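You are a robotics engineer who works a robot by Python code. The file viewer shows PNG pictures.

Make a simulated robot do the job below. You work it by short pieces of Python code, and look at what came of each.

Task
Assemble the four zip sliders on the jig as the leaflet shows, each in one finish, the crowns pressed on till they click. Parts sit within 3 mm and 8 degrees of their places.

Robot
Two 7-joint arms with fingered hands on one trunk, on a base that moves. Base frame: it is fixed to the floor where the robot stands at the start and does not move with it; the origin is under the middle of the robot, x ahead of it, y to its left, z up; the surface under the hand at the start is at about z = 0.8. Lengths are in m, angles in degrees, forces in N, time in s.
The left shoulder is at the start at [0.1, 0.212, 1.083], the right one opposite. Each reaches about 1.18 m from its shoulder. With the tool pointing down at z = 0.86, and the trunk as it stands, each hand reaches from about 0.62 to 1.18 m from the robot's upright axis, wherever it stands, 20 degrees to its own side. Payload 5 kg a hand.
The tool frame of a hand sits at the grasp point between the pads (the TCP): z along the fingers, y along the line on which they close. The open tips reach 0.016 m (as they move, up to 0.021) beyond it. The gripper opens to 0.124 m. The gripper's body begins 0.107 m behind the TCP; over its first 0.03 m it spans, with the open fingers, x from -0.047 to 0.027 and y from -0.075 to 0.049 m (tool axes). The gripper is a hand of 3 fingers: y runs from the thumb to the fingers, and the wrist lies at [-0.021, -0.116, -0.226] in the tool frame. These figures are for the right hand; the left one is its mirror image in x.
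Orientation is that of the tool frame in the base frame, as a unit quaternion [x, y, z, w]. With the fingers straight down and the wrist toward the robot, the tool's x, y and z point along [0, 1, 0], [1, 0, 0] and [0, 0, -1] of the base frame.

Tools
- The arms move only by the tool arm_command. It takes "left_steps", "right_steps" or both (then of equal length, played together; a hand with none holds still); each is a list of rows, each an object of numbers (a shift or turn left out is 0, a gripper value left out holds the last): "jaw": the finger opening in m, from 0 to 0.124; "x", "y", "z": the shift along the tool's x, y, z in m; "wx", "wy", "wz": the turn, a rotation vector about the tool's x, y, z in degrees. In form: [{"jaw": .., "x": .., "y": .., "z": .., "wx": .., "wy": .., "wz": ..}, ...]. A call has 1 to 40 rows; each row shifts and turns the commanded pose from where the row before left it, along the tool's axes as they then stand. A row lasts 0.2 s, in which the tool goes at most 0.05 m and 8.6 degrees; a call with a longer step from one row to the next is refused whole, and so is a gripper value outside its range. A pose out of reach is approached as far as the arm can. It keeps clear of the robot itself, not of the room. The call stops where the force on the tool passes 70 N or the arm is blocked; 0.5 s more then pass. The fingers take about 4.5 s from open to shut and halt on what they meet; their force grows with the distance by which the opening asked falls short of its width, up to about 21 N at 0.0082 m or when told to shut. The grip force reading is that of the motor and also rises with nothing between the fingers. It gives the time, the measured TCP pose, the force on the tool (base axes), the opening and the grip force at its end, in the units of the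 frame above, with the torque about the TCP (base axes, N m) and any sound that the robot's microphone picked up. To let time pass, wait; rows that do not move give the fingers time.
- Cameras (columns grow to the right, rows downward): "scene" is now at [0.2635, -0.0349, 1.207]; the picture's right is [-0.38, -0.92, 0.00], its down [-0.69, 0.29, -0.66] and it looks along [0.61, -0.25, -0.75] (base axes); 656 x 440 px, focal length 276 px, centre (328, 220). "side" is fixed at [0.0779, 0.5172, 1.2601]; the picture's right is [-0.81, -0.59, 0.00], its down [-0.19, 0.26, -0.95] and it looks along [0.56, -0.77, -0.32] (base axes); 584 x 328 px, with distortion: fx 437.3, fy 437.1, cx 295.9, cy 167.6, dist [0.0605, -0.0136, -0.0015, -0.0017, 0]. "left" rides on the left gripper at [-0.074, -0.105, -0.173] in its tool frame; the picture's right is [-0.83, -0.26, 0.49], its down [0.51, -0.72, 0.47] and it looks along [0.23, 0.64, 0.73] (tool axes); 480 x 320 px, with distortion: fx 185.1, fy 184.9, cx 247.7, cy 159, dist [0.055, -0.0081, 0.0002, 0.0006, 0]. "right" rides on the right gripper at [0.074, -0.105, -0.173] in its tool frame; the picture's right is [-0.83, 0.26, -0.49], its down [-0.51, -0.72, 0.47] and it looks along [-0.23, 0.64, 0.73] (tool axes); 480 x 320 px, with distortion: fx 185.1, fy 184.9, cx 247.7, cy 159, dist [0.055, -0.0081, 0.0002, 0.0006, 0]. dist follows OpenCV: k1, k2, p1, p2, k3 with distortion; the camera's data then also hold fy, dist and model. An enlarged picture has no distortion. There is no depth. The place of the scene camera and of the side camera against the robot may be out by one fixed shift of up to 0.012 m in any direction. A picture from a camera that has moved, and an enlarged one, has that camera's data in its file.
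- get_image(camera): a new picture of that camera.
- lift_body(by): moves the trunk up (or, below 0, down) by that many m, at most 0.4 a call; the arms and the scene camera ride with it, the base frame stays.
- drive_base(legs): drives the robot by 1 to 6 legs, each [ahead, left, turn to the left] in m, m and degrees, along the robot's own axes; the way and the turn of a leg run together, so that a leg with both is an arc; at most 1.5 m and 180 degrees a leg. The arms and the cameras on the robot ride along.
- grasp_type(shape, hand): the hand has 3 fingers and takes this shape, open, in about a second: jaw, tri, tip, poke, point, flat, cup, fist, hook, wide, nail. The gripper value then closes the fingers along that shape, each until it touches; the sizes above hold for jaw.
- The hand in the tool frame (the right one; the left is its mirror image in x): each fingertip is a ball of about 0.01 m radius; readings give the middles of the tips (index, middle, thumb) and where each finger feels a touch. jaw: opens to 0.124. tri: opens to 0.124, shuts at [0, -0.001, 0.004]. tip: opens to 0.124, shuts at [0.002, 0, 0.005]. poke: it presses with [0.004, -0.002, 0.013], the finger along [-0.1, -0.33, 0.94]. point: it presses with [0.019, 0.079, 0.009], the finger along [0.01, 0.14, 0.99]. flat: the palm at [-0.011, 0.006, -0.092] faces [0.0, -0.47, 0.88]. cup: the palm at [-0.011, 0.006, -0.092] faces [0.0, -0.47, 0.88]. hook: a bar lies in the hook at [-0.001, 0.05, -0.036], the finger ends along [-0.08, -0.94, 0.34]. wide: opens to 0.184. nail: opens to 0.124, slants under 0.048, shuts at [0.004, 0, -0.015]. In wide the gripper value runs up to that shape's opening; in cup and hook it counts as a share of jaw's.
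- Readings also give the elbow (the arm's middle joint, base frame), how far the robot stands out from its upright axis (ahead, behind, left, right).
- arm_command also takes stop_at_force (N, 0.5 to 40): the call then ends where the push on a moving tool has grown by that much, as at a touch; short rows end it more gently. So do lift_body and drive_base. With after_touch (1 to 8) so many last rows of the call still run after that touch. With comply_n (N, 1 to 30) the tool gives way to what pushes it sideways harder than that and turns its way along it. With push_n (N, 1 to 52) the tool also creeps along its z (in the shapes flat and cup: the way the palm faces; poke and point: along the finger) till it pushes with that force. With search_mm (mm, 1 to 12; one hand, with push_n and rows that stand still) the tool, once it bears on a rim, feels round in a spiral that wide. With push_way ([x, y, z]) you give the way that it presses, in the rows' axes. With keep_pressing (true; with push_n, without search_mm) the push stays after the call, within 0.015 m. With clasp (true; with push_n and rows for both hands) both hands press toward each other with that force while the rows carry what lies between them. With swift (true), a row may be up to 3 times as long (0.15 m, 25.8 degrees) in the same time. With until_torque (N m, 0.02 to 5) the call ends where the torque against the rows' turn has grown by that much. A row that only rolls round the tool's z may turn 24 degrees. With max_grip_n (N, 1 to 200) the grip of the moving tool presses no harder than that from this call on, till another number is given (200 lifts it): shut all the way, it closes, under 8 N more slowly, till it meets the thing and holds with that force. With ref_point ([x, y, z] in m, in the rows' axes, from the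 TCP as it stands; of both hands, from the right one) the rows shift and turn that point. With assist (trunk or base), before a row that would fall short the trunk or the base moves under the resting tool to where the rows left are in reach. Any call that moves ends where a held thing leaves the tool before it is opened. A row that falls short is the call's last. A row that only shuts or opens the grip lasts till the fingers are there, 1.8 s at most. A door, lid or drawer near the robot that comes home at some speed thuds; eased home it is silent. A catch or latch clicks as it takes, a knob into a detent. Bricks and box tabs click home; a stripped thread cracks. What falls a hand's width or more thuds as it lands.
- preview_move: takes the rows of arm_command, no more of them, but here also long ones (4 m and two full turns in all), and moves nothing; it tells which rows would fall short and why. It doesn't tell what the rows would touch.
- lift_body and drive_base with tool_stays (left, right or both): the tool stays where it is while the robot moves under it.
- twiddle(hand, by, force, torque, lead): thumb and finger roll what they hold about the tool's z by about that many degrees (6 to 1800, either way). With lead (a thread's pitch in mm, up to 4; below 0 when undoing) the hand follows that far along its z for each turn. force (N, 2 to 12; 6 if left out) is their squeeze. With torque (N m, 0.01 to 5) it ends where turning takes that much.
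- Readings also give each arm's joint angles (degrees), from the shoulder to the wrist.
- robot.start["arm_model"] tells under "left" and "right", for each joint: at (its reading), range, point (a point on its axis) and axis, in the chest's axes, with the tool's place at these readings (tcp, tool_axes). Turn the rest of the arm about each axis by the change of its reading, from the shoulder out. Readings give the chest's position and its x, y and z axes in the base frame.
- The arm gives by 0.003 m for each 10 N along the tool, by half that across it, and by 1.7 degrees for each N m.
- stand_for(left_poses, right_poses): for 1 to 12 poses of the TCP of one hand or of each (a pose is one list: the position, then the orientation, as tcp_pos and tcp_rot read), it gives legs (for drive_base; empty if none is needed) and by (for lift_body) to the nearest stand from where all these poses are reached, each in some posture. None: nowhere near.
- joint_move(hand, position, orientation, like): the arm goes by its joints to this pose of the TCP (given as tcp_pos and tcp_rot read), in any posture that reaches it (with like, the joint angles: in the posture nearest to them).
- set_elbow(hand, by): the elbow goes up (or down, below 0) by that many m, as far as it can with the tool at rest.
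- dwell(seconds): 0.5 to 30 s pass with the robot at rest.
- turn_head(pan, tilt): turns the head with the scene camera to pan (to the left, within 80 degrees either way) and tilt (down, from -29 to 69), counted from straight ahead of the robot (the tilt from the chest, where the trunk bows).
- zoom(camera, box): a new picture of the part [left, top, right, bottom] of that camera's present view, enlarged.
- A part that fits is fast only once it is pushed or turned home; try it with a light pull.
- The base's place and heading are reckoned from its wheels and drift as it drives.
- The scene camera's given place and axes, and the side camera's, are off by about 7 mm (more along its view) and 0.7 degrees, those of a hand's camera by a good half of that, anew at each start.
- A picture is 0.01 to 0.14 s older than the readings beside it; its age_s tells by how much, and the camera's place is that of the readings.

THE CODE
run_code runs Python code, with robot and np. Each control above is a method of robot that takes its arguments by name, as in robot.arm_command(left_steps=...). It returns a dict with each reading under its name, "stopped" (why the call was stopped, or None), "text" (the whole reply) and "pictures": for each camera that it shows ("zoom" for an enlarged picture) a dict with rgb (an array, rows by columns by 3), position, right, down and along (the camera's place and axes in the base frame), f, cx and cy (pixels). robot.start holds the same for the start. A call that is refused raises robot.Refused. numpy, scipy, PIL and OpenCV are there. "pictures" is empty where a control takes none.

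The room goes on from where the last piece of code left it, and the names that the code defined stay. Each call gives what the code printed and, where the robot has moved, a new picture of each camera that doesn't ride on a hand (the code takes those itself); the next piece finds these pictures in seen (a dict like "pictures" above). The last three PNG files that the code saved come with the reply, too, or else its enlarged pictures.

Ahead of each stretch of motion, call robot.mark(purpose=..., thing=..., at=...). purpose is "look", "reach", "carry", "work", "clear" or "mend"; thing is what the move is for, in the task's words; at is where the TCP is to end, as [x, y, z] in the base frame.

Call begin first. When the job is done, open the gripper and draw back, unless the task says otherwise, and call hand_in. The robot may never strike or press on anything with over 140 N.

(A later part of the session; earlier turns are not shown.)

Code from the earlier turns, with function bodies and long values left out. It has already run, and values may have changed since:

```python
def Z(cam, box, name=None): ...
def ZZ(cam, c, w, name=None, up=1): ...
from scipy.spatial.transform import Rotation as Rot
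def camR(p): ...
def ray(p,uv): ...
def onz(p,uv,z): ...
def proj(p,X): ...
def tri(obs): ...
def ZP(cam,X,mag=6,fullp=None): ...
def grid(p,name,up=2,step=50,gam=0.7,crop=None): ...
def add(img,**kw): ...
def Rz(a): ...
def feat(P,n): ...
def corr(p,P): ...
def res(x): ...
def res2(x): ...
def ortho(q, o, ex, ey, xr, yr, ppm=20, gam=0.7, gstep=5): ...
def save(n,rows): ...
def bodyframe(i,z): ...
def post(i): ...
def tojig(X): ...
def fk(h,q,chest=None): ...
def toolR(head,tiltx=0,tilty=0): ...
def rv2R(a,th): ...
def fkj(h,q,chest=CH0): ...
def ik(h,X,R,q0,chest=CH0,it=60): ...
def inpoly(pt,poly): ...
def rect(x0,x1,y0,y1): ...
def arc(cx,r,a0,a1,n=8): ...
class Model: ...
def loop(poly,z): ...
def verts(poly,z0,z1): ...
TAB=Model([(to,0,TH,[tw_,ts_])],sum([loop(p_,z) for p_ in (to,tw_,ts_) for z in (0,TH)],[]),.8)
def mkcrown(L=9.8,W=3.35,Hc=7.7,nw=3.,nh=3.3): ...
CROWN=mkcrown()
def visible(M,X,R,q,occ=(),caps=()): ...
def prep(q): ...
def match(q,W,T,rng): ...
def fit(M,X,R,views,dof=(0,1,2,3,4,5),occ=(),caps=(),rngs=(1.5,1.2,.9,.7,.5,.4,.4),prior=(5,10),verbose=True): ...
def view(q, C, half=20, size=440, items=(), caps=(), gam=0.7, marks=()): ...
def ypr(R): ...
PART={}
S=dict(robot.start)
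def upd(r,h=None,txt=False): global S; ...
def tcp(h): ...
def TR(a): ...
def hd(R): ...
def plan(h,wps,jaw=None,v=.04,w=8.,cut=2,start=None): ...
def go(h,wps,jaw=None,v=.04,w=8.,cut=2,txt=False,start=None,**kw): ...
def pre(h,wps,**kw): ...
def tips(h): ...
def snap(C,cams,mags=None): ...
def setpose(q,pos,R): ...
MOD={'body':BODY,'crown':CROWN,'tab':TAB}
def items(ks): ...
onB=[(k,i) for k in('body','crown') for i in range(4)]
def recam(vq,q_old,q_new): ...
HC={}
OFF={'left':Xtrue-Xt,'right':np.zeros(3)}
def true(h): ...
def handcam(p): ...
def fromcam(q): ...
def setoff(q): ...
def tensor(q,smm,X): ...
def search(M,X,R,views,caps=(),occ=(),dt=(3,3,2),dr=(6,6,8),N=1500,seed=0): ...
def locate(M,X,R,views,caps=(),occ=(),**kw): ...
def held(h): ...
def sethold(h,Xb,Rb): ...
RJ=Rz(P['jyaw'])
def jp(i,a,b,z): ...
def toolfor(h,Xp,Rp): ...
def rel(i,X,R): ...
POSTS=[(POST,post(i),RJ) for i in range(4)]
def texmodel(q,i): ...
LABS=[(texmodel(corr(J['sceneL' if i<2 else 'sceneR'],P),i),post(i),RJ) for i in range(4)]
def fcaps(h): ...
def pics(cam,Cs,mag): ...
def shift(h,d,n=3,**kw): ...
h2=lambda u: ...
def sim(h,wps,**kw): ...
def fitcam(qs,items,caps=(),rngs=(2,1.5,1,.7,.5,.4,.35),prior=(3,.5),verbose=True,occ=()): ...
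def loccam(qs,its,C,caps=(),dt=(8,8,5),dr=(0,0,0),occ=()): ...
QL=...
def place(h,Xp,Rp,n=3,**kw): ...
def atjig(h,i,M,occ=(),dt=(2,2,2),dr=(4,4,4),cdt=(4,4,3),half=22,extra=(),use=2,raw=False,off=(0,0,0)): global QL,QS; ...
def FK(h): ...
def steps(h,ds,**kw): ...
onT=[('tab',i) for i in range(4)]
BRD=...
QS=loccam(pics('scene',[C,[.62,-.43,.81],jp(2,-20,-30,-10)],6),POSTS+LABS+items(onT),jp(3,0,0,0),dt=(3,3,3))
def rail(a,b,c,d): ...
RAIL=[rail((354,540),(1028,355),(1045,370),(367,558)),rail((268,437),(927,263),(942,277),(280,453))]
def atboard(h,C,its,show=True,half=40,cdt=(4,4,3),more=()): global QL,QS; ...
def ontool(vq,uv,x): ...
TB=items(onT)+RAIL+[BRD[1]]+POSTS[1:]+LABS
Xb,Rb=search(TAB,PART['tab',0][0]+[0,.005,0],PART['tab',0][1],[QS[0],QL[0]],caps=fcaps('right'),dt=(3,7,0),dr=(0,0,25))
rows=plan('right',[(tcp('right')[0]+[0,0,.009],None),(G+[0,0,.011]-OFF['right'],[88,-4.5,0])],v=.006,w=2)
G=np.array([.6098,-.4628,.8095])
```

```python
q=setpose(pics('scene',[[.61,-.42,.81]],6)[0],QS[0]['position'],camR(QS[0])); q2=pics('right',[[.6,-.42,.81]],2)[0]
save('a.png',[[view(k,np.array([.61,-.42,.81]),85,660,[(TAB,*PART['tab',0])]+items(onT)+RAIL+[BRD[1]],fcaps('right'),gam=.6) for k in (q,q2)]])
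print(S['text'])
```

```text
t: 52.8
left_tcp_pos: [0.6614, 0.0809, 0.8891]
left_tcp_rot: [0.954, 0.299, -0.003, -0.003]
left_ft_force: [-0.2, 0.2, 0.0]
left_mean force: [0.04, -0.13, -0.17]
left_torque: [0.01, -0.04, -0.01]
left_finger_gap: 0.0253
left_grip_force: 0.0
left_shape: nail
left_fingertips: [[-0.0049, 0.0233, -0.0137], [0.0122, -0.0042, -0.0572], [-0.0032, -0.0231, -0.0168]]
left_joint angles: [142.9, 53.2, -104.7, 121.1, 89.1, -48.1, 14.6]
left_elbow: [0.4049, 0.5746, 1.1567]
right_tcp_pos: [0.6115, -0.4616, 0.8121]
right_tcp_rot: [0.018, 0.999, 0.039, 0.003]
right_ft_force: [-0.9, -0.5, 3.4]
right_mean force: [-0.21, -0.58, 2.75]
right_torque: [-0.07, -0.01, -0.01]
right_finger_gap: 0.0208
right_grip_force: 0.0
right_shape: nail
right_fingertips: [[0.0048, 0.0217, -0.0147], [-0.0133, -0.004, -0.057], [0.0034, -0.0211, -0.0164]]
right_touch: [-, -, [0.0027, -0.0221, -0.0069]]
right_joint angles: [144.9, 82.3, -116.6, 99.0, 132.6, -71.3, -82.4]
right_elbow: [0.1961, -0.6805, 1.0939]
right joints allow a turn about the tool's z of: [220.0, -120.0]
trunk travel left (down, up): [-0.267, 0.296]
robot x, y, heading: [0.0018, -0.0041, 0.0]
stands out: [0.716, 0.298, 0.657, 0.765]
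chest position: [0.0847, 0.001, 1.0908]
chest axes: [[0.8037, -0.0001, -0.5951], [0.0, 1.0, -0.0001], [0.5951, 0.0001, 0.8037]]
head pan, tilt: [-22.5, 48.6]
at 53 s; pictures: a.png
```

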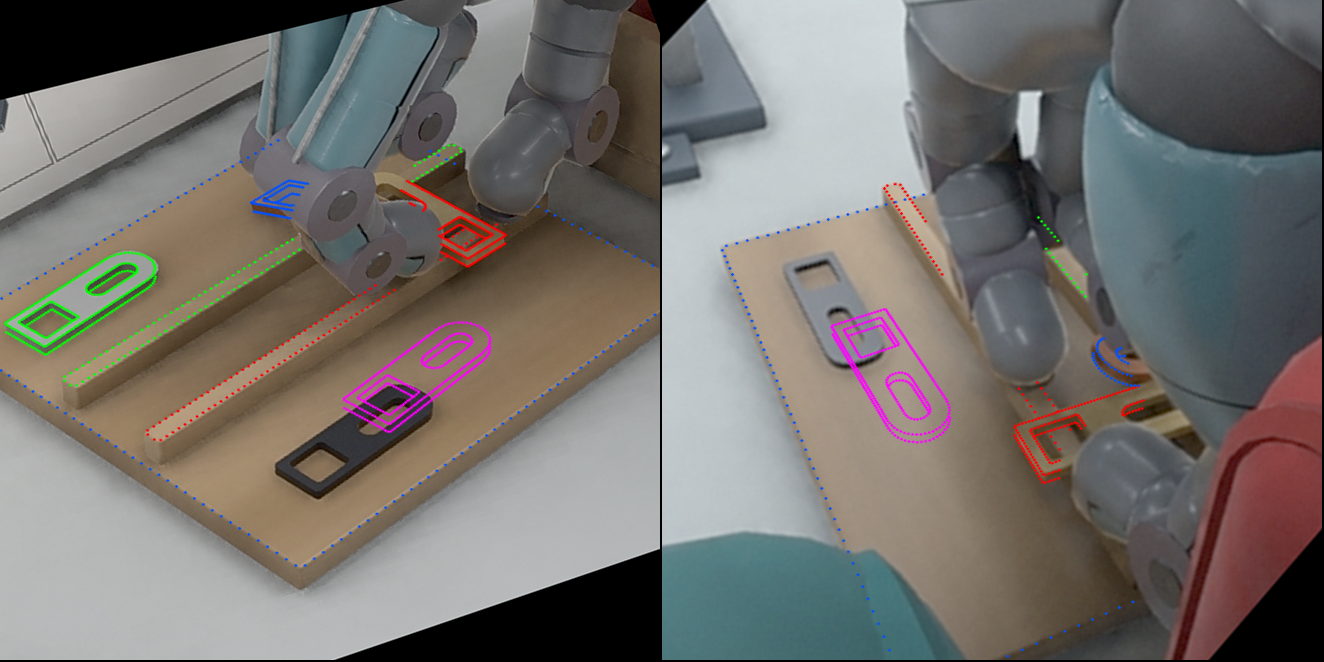

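```python
PART['tab',3]=locate(TAB,onz(view.vq,(832-662,308),.8095),PART['tab',3][1],[q,q2],dt=(4,4,2),dr=(0,0,12)); print(PART['tab',3][0],ypr(PART['tab',3][1]))
TB=items([('tab',1),('tab',3)])+RAIL+[BRD[1]]+POSTS[1:]+LABS
upd(robot.arm_command(right_steps=[{'jaw':.0145},{},{},{'jaw':0.},{},{},{}],push_n=3,max_grip_n=5),'right'); print(S['right_fingertips'],S['right_torque'])
atboard('right',G,TB,more=[jp(3,0,-40,-30)],show=False)
Xb,Rb=search(TAB,*PART['tab',0],[QS[0],QL[0]],caps=fcaps('right'),dt=(3,5,0),dr=(0,0,15)); print(Xb,ypr(Rb)); sethold('right',Xb,Rb)
save('a.png',[[view(q,G+[0,0,.005],35,600,[(TAB,Xb,Rb)]+items(onT),fcaps('right'),gam=.55) for q in (QS[0],QL[0])]])
```

```text
search [ 0.7  0.3 -1.5  0.   0.  -2.3] 0.572
fit n [351, 350] med 0.047 moved [ 0.1055  0.1009 -0.0799] [-0.3  0.5  0.3]
[ 0.5764 -0.3936  0.8079] [-90.7   0.   -0.9]
t 55.7 stop None | right [ 0.6098 -0.4611  0.8109] [88.06 -4.48 -0.27] F [-0.5, -0.5, 3.1] gap 0.0102 grip 5.0
    left_mean force: [0.08, -0.1, 0.06]
    right_mean force: [0.04, -0.32, 2.83]
    right_touch: [[-0.0013, 0.0088, -0.0066], -, [-0.0006, -0.0107, -0.0057]]
    right joints allow a turn about the tool's z of: [220.0, -120.0]
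[[0.0048, 0.0145, -0.0146], [-0.0126, -0.0039, -0.0684], [0.0024, -0.0145, -0.0161]] [-0.05, 0.0, -0.03]
search [-1.8  0.3 -0.3 -0.   0.   0. ] 0.403
cam right [242, 3673] med 0.046 [-0.33 -0.35 -0.11 -0.06  0.03  0.07]
off right [ 0.3412 -0.956   0.1548] [-0.04  0.02 -0.05]
search [ 0.1 -0.1 -0.1  0.   0.   0. ] 0.753
cam scene [1047, 5639] med 0.049 [-1.41  0.08  0.42  0.01  0.16 -0.01]
TRUE [ 0.6101 -0.4621  0.8111] [88.  -4.4 -0.3]
search [ 0.3  2.3  0.   0.   0.  -2.2] 0.399
[ 0.6189 -0.465   0.8157] [-4.9  0.5 -0.1]
in hand [-8.8867 -2.263  -4.842 ] part ypr [-4.9  0.5 -0.1]
at 56 s; pictures: scene, side, a.png
```

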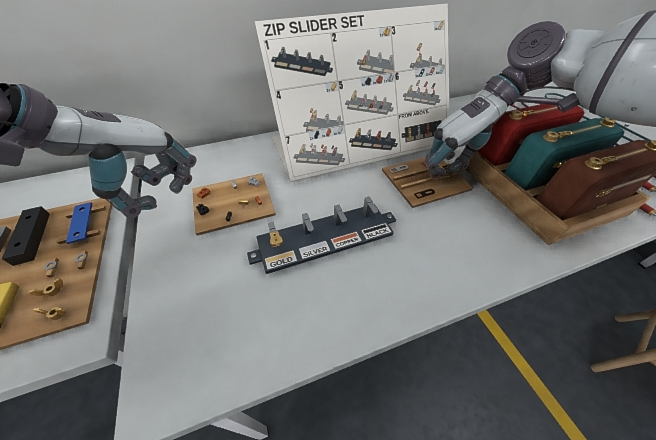

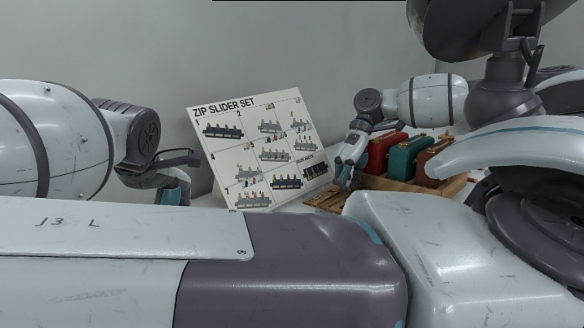

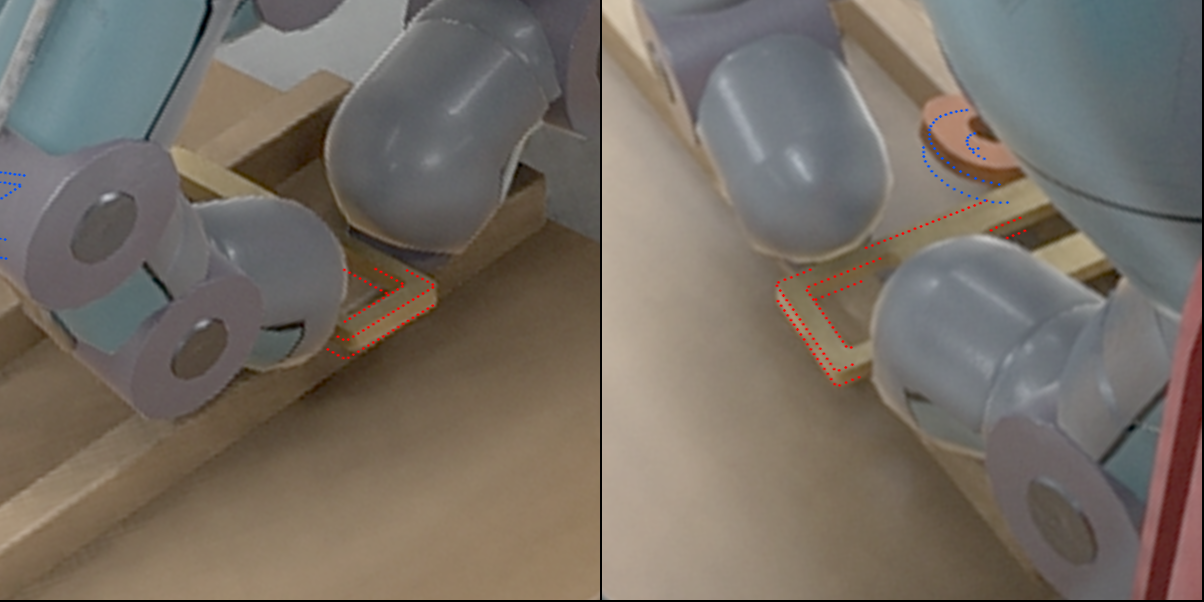

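```python
robot.mark(purpose='carry',thing='gold pull tab',at=[.556,-.068,.848])
steps('right',[(0,-.5,2),(0,-.5,5),(0,1,8),(0,2,6),(0,1,3)]); print(S['right_fingertips'])
atboard('right',G,TB,more=[jp(3,0,-40,-30)],show=False)
Xb,Rb=locate(TAB,*held('right'),[QS[0],QL[0]],caps=fcaps('right'),dt=(3,3,3),dr=(8,12,10)); sethold('right',Xb,Rb)
save('a.png',[[view(q,G+[0,0,.018],40,600,[(TAB,Xb,Rb)]+items(onT),fcaps('right'),gam=.55) for q in (QS[0],QL[0])]])
```

```text
t 57.0 stop None | right [ 0.6098 -0.4578  0.8325] [88.06 -4.48 -0.27] F [0.1, 0.8, 0.0] gap 0.0092 grip 4.7
    right_touch: [[-0.0002, 0.0072, -0.0065], -, [-0.0033, -0.0068, -0.0059]]
    right joints allow a turn about the tool's z of: [220.0, -120.0]
fk [-0.4  3.8 21.3]
[[0.0048, 0.0145, -0.0146], [-0.0128, -0.0033, -0.0687], [0.0024, -0.0149, -0.0155]]
search [ 0.1  0.2 -1.   0.   0.   0. ] 0.43
cam right [432, 3690] med 0.041 [ 0.03  0.22  0.5   0.05 -0.01  0.03]
off right [ 0.3825 -0.836   0.7804] [-0.    0.05 -0.04]
search [-0.1  0.   0.1  0.   0.   0. ] 0.757
cam scene [1104, 5631] med 0.05 [-1.22  0.09  0.17  0.01  0.14 -0.01]
TRUE [ 0.6102 -0.4586  0.8333] [88.  -4.5 -0.2]
search [-0.1 -0.3  0.4  5.7 -1.2  1.3] 0.43
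fit n [77, 119] med 0.031 moved [ 0.0626 -0.1807  0.1603] [-0.5 -0.7 -1.1]
in hand [-8.8592 -2.7379 -5.4773] part ypr [-4.8 -1.3  5.1]
at 57 s; pictures: scene, side, a.png
```

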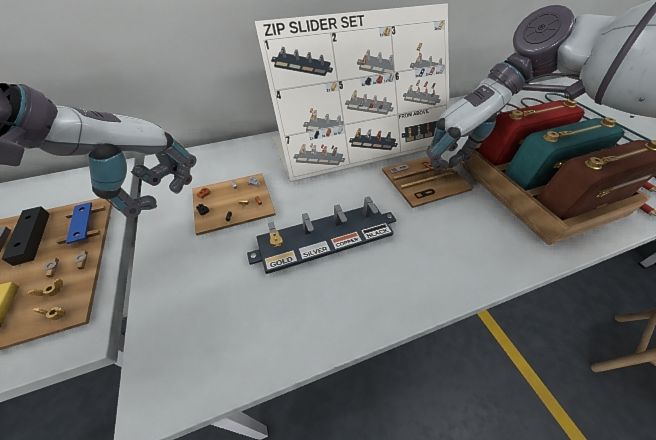

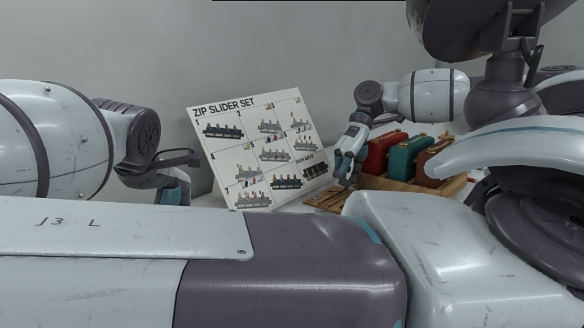

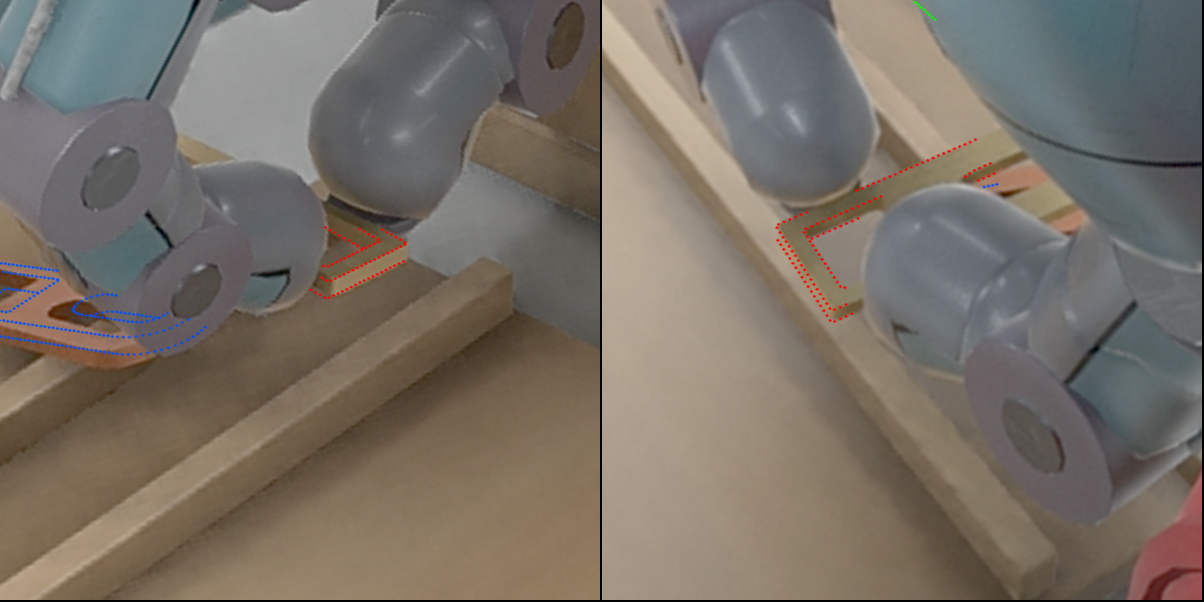

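```python
Xg,ag=toolfor('right',jp(0,0.3,-.2,15),RJ@Rot.from_euler('x',2.5,degrees=True).as_matrix()); print(Xg,ag)
Xt,Rt=tcp('right')
wp=[(Xt+[-.005,.025,.07],hd(Rt)),(Xg+[0,-.01,.04],ag),(Xg,ag)]
pv=robot.preview_move(right_steps=plan('right',wp,v=.03))['text']; print(pv)
if pv.startswith('every row'):
    go('right',wp,v=.03); print(S['right_joint angles'],S['right_elbow'],S['right_fingertips'])
    Xb,Rb=atjig('right',0,TAB,occ=items([('body',0)]),cdt=(8,8,4),dr=(8,8,5),half=35,raw=True,off=(-8,0,0))
```

```text
[ 0.5593 -0.067   0.8598] [90.61   -1.8912  1.1889]
every row is in reach
right fingertips at the last pose, as now bent (base frame): [[0.557, -0.053, 0.877], [0.576, -0.073, 0.929], [0.559, -0.083, 0.877]]
t 61.1 stop None | right [ 0.5606 -0.0663  0.861 ] [90.55 -1.84  1.48] F [-0.4, 0.4, 1.1] gap 0.0092 grip 4.9
    right_touch: [[-0.0009, 0.0068, -0.0067], -, [-0.0027, -0.0069, -0.0057]]
    right joints allow a turn about the tool's z of: [180.0, -170.0]
[145.4, 54.2, -111.5, 125.2, 116.8, -44.4, -32.3] [0.3954, -0.5788, 1.1622] [[0.0048, 0.0145, -0.0146], [-0.0128, -0.0033, -0.0687], [0.0024, -0.0149, -0.0155]]
search [ 0.5 -0.3  1.   0.   0.   0. ] 0.772
cam right [910, 666] med 0.052 [-0.53  0.73  0.12  0.14  0.15  0.13]
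off right [ 0.0155 -0.5357 -0.4954] [ 0.22  0.06 -0.14]
search [-0.1 -0.   0.1  0.   0.   0. ] 0.767
cam scene [1379, 2355] med 0.049 [-0.72 -0.38  0.09 -0.05  0.08 -0.02]
search [-0.5 -0.1  0.1  1.5  2.8  0.9] 0.633
fit n [242, 122] med 0.053 moved [-0.0243  0.0455  0.0227] [-0.5  0.  -0.3]
in hand [-8.3477 -2.8066 -5.5436] part ypr [-1.5  3.1  3.6]
REL (array([ 0.68,  0.71, 14.98]), array([0.6, 3.1, 3.6]))
at 61 s; pictures: scene, side, a.png
```

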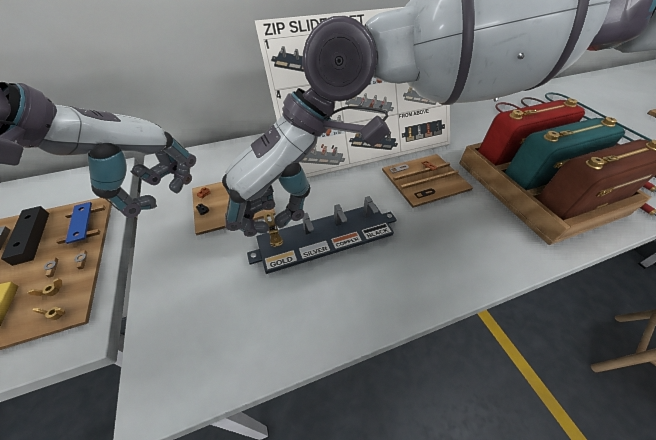

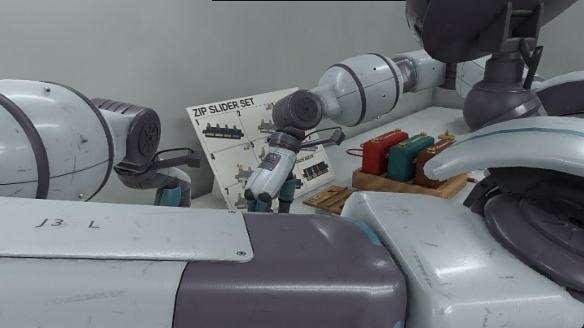

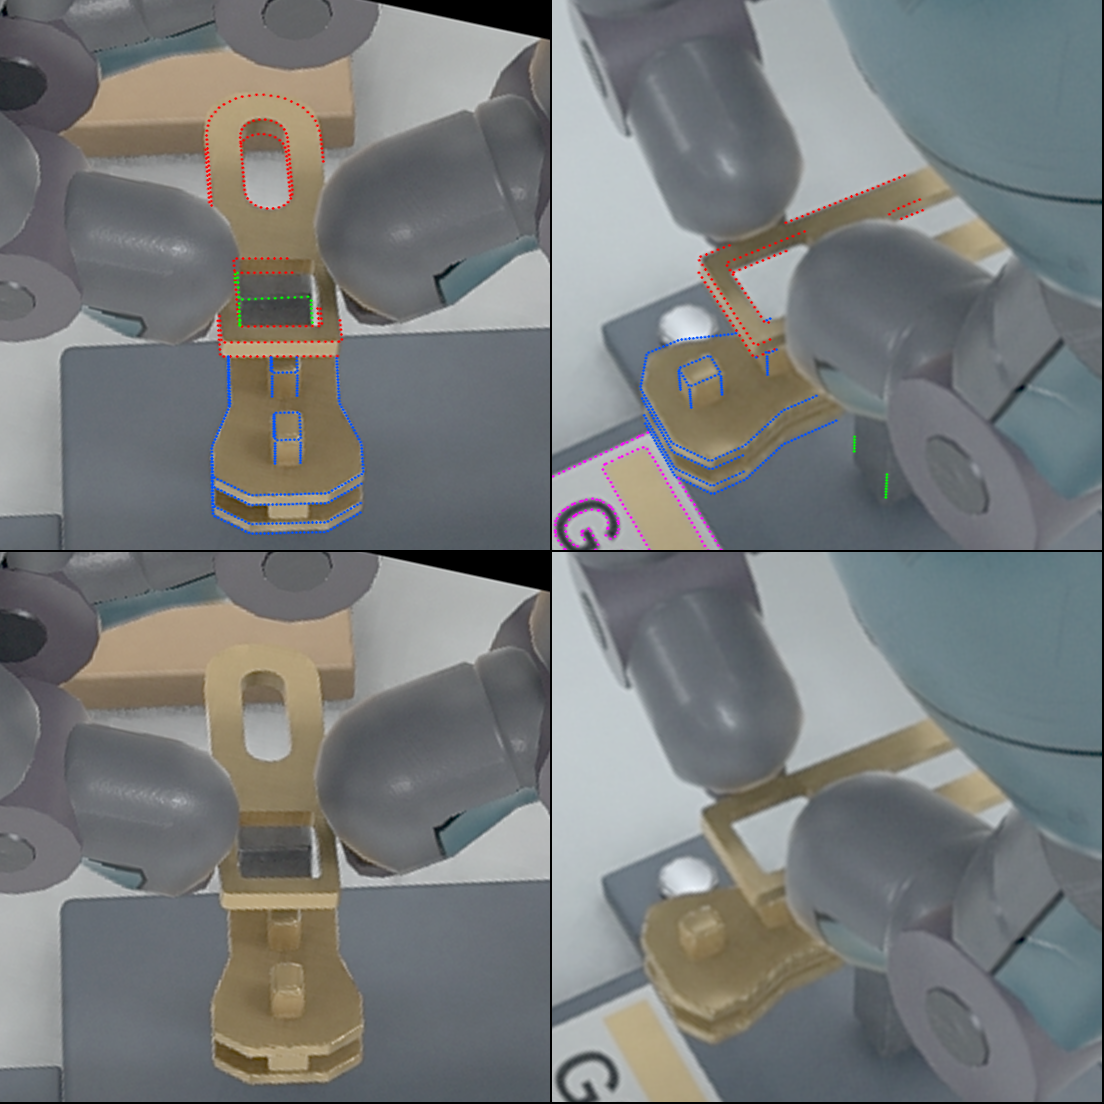

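```python
import io,contextlib
def quiet(f,*a,**k):
    b=io.StringIO()
    with contextlib.redirect_stdout(b): r=f(*a,**k)
    L=b.getvalue().split('\n'); print(' | '.join(l.split(']')[-1].strip() for l in L if l.startswith('search')),'||',' '.join(l for l in L if l.startswith(('REL','TRUE','in hand','off'))))
    return r
RX=lambda a:Rot.from_euler('x',a,degrees=True).as_matrix()
place('right',jp(0,0.3,-.1,9.3),RJ@RX(1.5),n=4)
Xb,Rb=quiet(atjig,'right',0,TAB,occ=items([('body',0)]),half=35,off=(-8,0,0))
e=rel(0,Xb,Rb)[0]
if abs(e[0]-.3)<1.5 and abs(e[1])<2:
    dz=2.5-e[2]
    steps('right',[((.3-e[0])*.8,(-.1-e[1])*.8,dz*.15),(0,0,dz*.3),(0,0,dz*.3),(0,0,dz*.15),(0,0,dz*.1)],stop_at_force=2)
    Xb,Rb=quiet(atjig,'right',0,TAB,occ=items([('body',0)]),half=35,off=(-8,0,0))
```

```text
t 62.4 stop None | right [ 0.5622 -0.068   0.855 ] [89.88  0.11 -1.6 ] F [0.0, -0.4, -0.9] gap 0.0092 grip 4.9
    right_touch: [[-0.0004, 0.0077, -0.0072], -, [-0.0015, -0.0062, -0.0055]]
    right joints allow a turn about the tool's z of: [160.0, -170.0]
0.774 | 0.756 | 0.598 || off right [-0.4348 -0.3214 -0.0393] [ 0.16 -0.05 -0.02] in hand [-8.2708 -2.9729 -5.6019] part ypr [-2.2  0.1  1.4] REL (array([ 1.47, -0.81, 10.05]), array([-0.1,  0.1,  1.4]))
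t 64.2 stop stopped in row 5 (right hand): the force on the tool changed by as much as was asked; the commanded pose now lies on the row's line, as far along as the tool got | right [ 0.5605 -0.0694  0.8484] [89.88  0.11 -1.72] F [0.2, 0.8, -0.2] gap 0.0093 grip 5.3
    right_touch: [[-0.0005, 0.0075, -0.007], -, [-0.0021, -0.0075, -0.0067]]
    right joints allow a turn about the tool's z of: [160.0, -170.0]
    stopped in row 5 (right hand): the force on the tool changed by as much as was asked; the commanded pose now lies on the row's line, as far along as the tool got
fk [-1.4  0.1 -7.3]
0.793 | 0.766 | 0.55 || off right [-0.029   1.6324 -1.0219] [ 0.16  0.08 -0.02] in hand [-8.3588 -2.9731 -5.6187] part ypr [-2.1  0.2  2. ] REL (array([ 0.25, -0.3 ,  2.49]), array([0. , 0.2, 2. ]))
at 64 s; pictures: scene, side, a.png
```

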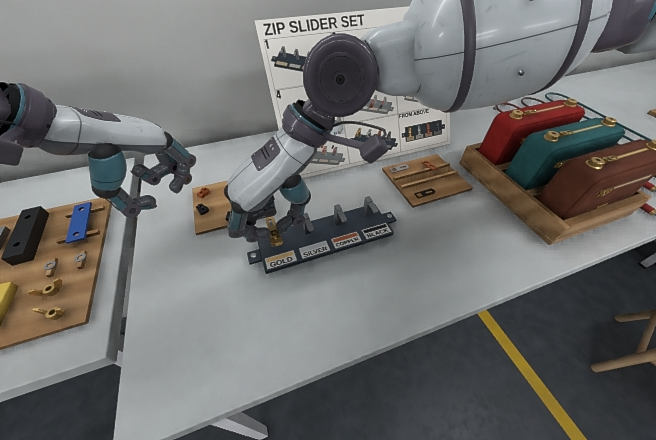

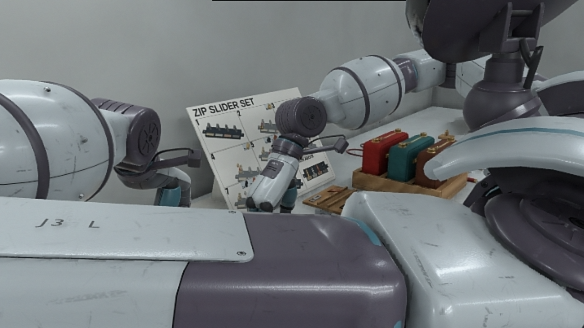

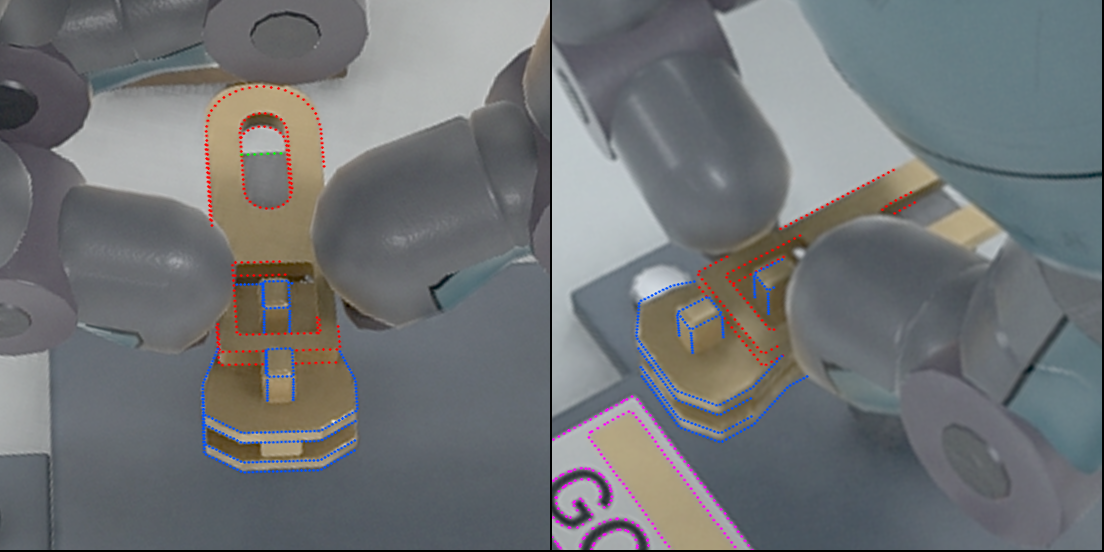

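```python
robot.mark(purpose='clear',thing='gold pull tab',at=[.60,-.36,.90])
upd(robot.arm_command(right_steps=[{'jaw':.02}]),'right')
def survey(i,keys,cams=('scene','right'),half=32,mags={}):
    loccam.h=None; vs=[]
    for c in cams:
        if c=='scene': qs=pics('scene',[jp(i,-15,0,0),jp(2 if i<2 else 1,-20,-30 if i<2 else 30,-10)],6)
        else: qs=pics(c,[jp(i,-8,0,3)],mags.get(c,6))+pics(c,[jp(1,-25,-30,-30)],2.5 if c!='side' else 5)
        qs=quiet(loccam,qs,POSTS+LABS,jp(i,0,0,0),fcaps(c) if c in HC else (),dt=(5,5,4),occ=[]); vs.append(qs[0])
        if c in HC: setoff(qs[0])
    for k in keys:
        PART[k,i]=quiet(locate,MOD[k],*PART[k,i],vs,occ=items([(j,i) for j in keys if j!=k]),dt=(2,2,1.5),dr=(4,4,6)); print(k,rel(i,*PART[k,i]))
    save('a.png',[[view(q,jp(i,-8,0,3),half,min(550,1320//len(vs)),items([(k,i) for k in keys])+[POSTS[i]],gam=.6) for q in vs]]); survey.vs=vs
if 'right_touch' not in S['text']:
    Xt,Rt=tcp('right'); PART['tab',0]=(Xb,Rb)
    go('right',[(Xt+[0,0,.07],hd(Rt)),([.60,-.36,.90],88)],v=.035)
    survey(0,['body','tab'],('scene','left','right'),mags={'left':4})
```

```text
t 65.6 stop None | right [ 0.5605 -0.0694  0.8483] [89.88  0.11 -1.72] F [0.0, 0.5, 0.9] gap 0.0197 grip 0.1
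    left_mean force: [-0.24, 0.19, -0.05]
    right_mean force: [-0.13, 0.01, 0.17]
    right joints allow a turn about the tool's z of: [160.0, -170.0]
t 68.6 stop None | right [ 0.599  -0.3571  0.9002] [87.82 -0.   -0.11] F [0.7, -0.2, 0.3] gap 0.02 grip 0.0
    right joints allow a turn about the tool's z of: [200.0, -130.0]
0.765 || 
0.589 || 
off left [ 0.5649 -5.5865  0.2843] [ 0.19 -0.31 -0.13]
0.508 || 
off right [ 0.3685 -0.2778 -0.993 ] [ 0.08 -0.07  0.01]
0.559 || 
body (array([-20.89,  -0.37,  -5.36]), array([-1.4, -0. , -1.4]))
0.688 || 
tab (array([-0.04, -0.21,  2.35]), array([0.5, 0.4, 0. ]))
at 69 s; pictures: scene, side, a.png
```

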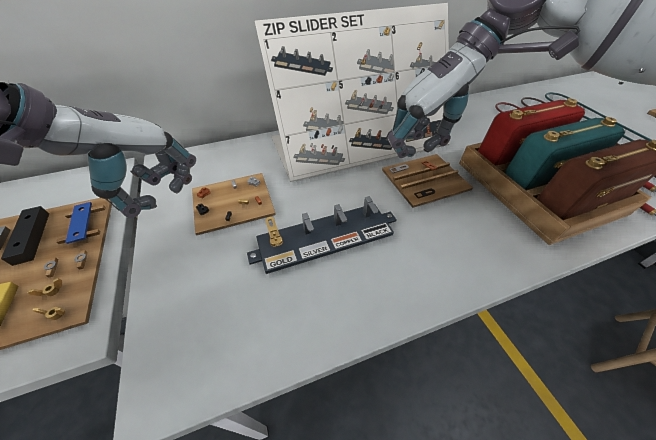

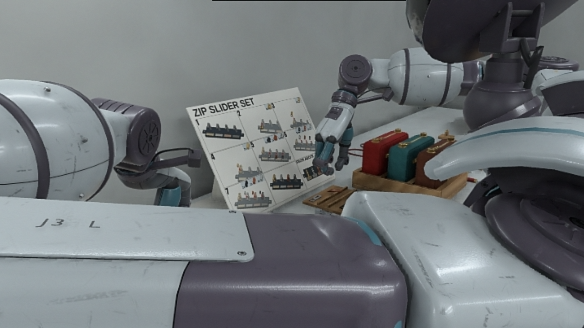

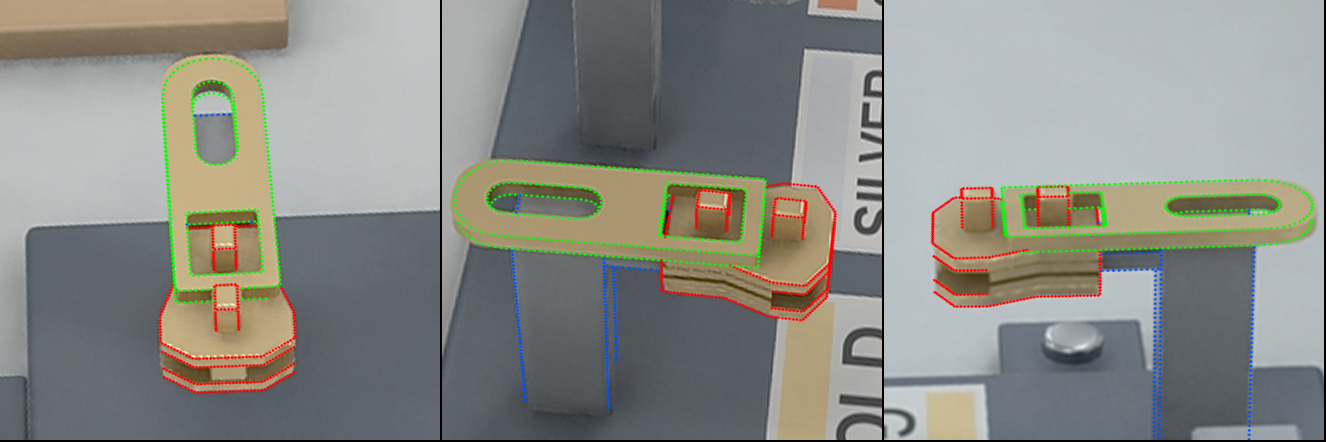

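```python
def checkB(show=False):
    loccam.h=None
    q=quiet(loccam,pics('scene',[[.71,-.02,.81],jp(1,-20,-30,-10)],6),POSTS+LABS+[BRD[0]]+items(onB),jp(0,0,0,0),dt=(3,3,3))[0]
    for k in onB: print(k,end=' '); search(MOD[k[0]],*PART[k],[q],dt=(2,2,0),dr=(0,0,5),N=200)
    if show: save('b.png',[[view(q,np.array([.71,-.02,.81]),80,700,items(onB),gam=.6)]])
    return q
checkB()
X,R=PART['crown',0]; ag=[-27,-4,0]; Rg=TR(ag)
G=X-Rg@np.array([-.002,-.0013,0]); G[2]=.8071
robot.mark(purpose='reach',thing='gold crown',at=G.tolist())
go('left',[(G+[-.005,.015,.07]-OFF['left'],ag),(G+[0,0,.014]-OFF['left'],ag)],jaw=.013,v=.025); print(S['left_fingertips'])
BB=lambda:items(onB)+[BRD[0]]
quiet(atboard,'left',X,BB(),cdt=(6,6,3)); print('to go',((G-true('left')[0])@Rg*1000).round(1))
```

```text
0.673 || 
('body', 1) search [0.1 0.1 0.  0.  0.  0.2] 0.44
('body', 2) search [-0.  -0.   0.   0.   0.  -0.3] 0.55
('body', 3) search [0.  0.  0.  0.  0.  0.1] 0.59
('crown', 0) search [ 0.1 -0.1  0.   0.   0.   0.7] 0.435
('crown', 1) search [-0.4  0.2  0.   0.   0.  -1. ] 0.572
('crown', 2) search [ 0.1 -0.1  0.   0.  -0.  -0.4] 0.52
('crown', 3) search [0.3 0.1 0.  0.  0.  2. ] 0.574
t 70.8 stop None | left [ 0.6921 -0.0325  0.8191] [-27.01  -4.07   0.06] F [-0.4, 0.9, 0.0] gap 0.0129 grip 0.1
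    left joints allow a turn about the tool's z of: [220.0, -110.0]
[[-0.0045, 0.0173, -0.014], [0.0125, -0.0049, -0.0564], [-0.0028, -0.0168, -0.0162]]
0.356 | 0.602 || off left [ 3.5133 -4.0325 -0.8595] [-0.38 -0.31 -0.45] TRUE [ 0.6956 -0.0365  0.8182] [-27.4  -4.5  -0.1]
to go [-1.3 -2.4 11. ]
at 71 s; pictures: scene, side, a.png
```

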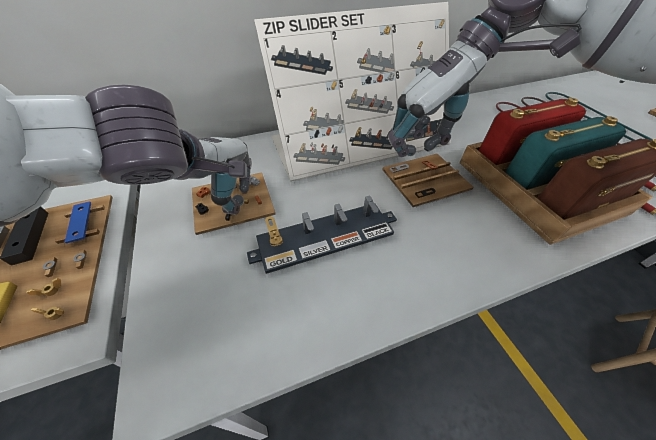

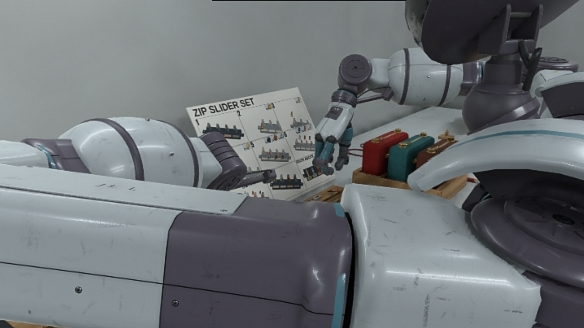

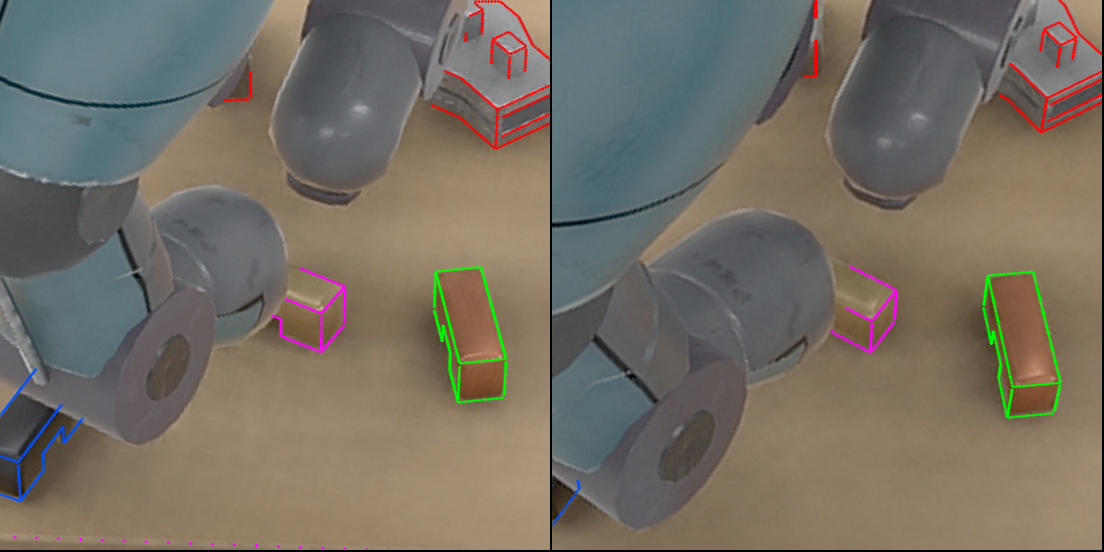

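```python
def togo(h,G): 
    e=(G-true(h)[0]); Rh=TR([hd(true(h)[1])[0],0,0]); print('to go (level tool axes)',(e@Rh*1000).round(2)); return e@Rh*1000
def down(h,G,n=4,**kw):
    d=G-true(h)[0]; R=true(h)[1]
    pz=np.sin(np.pi*(np.arange(n)+.5)/n); pz/=pz.sum(); pxy=np.array([.5,.4,.1]+[0]*(n-3))
    return upd(robot.arm_command(**{h+'_steps':[dict(zip('xyz',map(float,R.T@(d*[a,a,b])))) for a,b in zip(pxy,pz)]},**kw),h)
down('left',G)
quiet(atboard,'left',X,BB(),half=30); togo('left',G)
```

```text
t 72.0 stop None | left [ 0.6915 -0.0333  0.8097] [-27.01  -4.07   0.06] F [-0.4, -0.3, -0.1] gap 0.0129 grip 0.1
    left joints allow a turn about the tool's z of: [220.0, -110.0]
0.4 | 0.629 || off left [ 1.4074 -3.3401 -0.1912] [ 0.08 -0.29  0.1 ] TRUE [ 0.6929 -0.0366  0.8095] [-26.9  -4.3   0.3]
to go (level tool axes) [0.01 0.71 2.41]
at 72 s; pictures: scene, side, a.png
```

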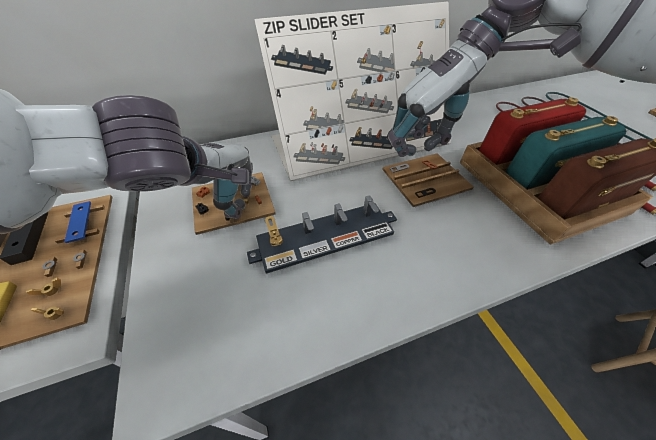

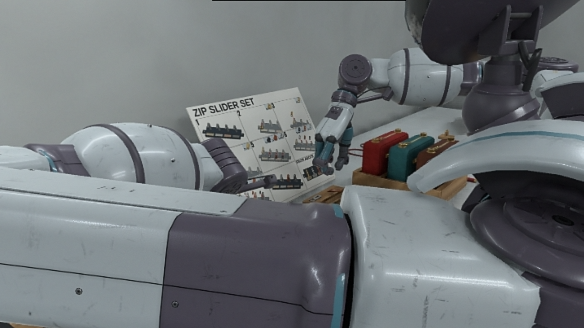

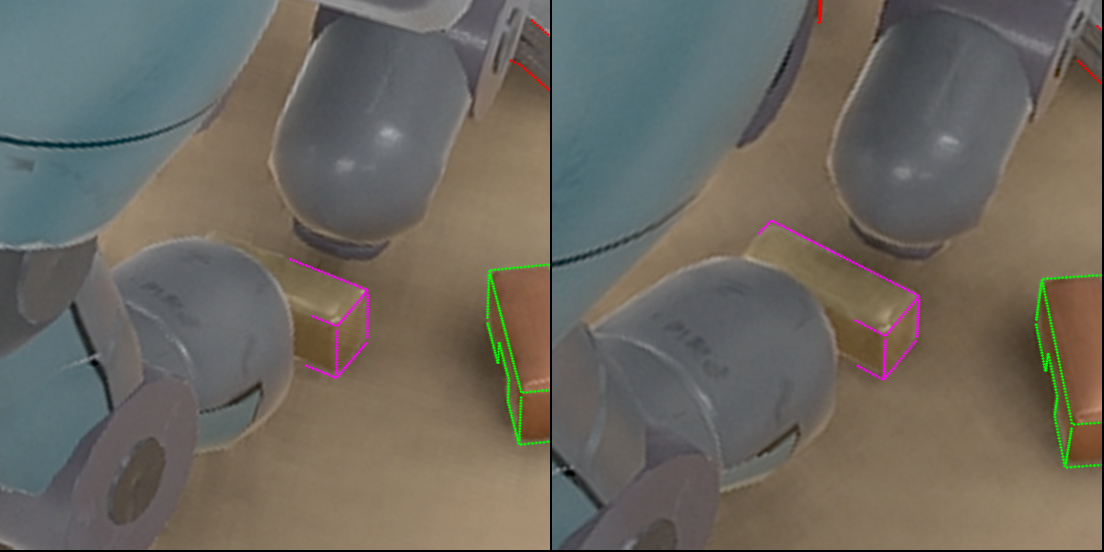

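```python
shift('left',G-true('left')[0],n=2)
quiet(atboard,'left',X,BB(),half=30); e=togo('left',G)
if np.abs(e).max()<.8:
    upd(robot.arm_command(left_steps=[{'jaw':0.},{},{}],max_grip_n=5),'left'); print(S['left_fingertips'])
    onB.remove(('crown',0))
    quiet(atboard,'left',X,BB(),show=False)
    Xb,Rb=search(CROWN,*PART['crown',0],[QS[0],QL[0]],caps=fcaps('left'),dt=(2,3,.3),dr=(15,3,12)); sethold('left',Xb,Rb)
    save('a.png',[[view(q,X+[0,0,.008],25,550,[(CROWN,Xb,Rb)],fcaps('left'),gam=.55) for q in (QS[0],QL[0])]])
```

```text
t 72.6 stop None | left [ 0.6911 -0.0332  0.8073] [-27.01  -4.07   0.06] F [1.1, -0.4, 0.7] gap 0.0129 grip 0.0
    left joints allow a turn about the tool's z of: [220.0, -110.0]
0.413 | 0.632 || off left [ 3.0186 -3.8467 -1.0792] [-0.01 -0.26  0.02] TRUE [ 0.6941 -0.037   0.8062] [-27.   -4.3   0.2]
to go (level tool axes) [-0.18 -0.56 -0.88]
at 73 s; pictures: scene, side, a.png
```

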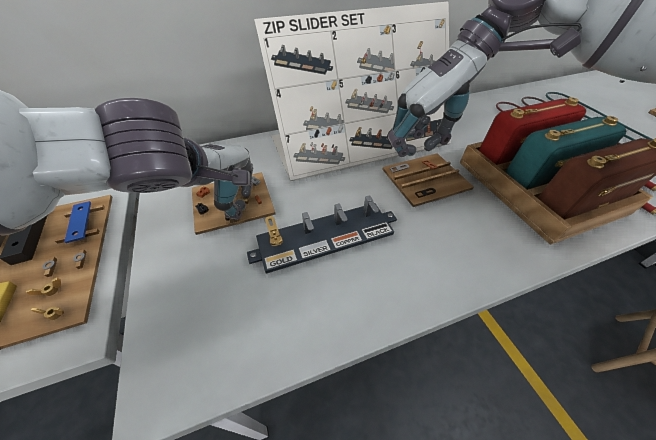

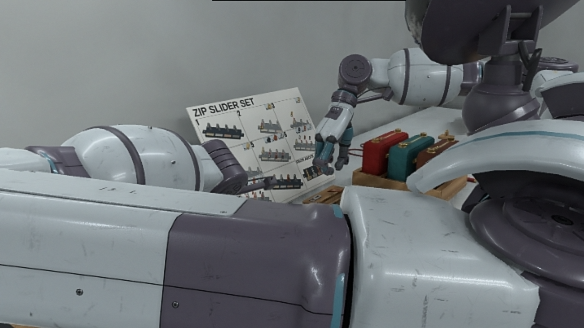

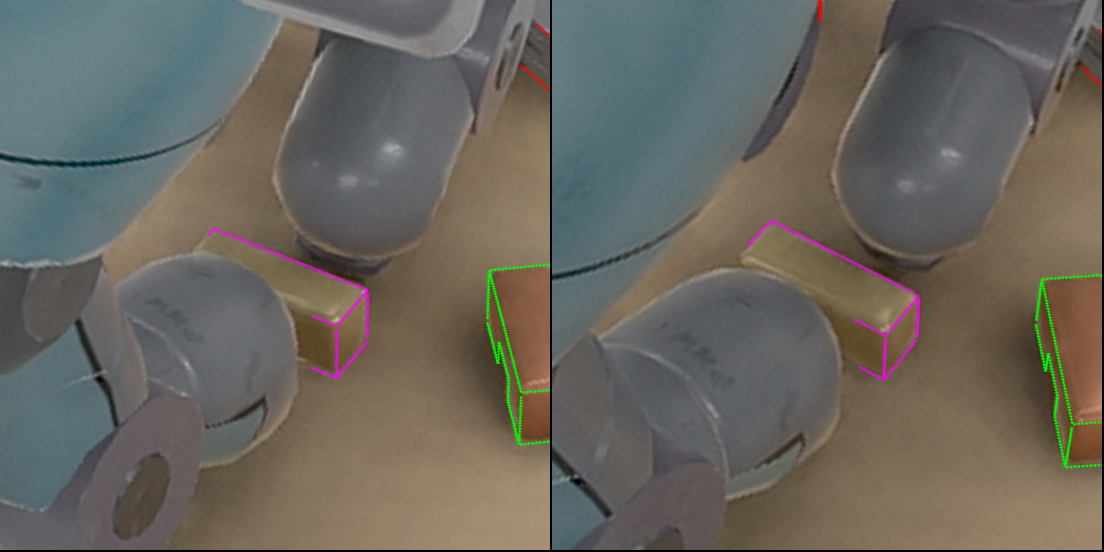

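```python
upd(robot.arm_command(left_steps=[{'jaw':0.},{},{}],max_grip_n=5),'left'); print(S['left_fingertips'])
onB.remove(('crown',0))
quiet(atboard,'left',X,BB(),show=False,more=[[.70,-.08,.81]]); togo('left',G)
Xb,Rb=search(CROWN,*PART['crown',0],[QS[0],QL[0]],caps=fcaps('left'),dt=(2,3,.3),dr=(15,3,12)); sethold('left',Xb,Rb)
save('a.png',[[view(q,X+[0,0,.008],25,550,[(CROWN,Xb,Rb)],fcaps('left'),gam=.55) for q in (QS[0],QL[0])]])
```

```text
t 74.4 stop None | left [ 0.6909 -0.0332  0.8077] [-27.01  -4.07   0.06] F [-0.5, -0.4, 0.1] gap 0.0019 grip 5.1
    left_mean force: [0.22, 0.0, 0.31]
    left_touch: [[-0.0054, 0.0029, -0.0083], -, [-0.0047, -0.004, -0.0077]]
    right_mean force: [0.13, -0.05, 0.21]
    left joints allow a turn about the tool's z of: [220.0, -110.0]
[[-0.0066, 0.0098, -0.0143], [0.013, -0.0053, -0.0669], [-0.0024, -0.0115, -0.0173]]
0.376 | 0.654 || off left [ 3.0344 -3.8296 -0.9457] [ 0.21 -0.28 -0.  ] TRUE [ 0.6939 -0.037   0.8068] [-27.   -4.2   0.4]
to go (level tool axes) [-0.11 -0.39 -0.35]
search [ 0.1  2.2 -1.5 -5.7  4.   2.3] 0.232
in hand [-1.894  -3.8698 -0.4369] part ypr [62.   4.1 -5.6]
at 74 s; pictures: scene, side, a.png
```

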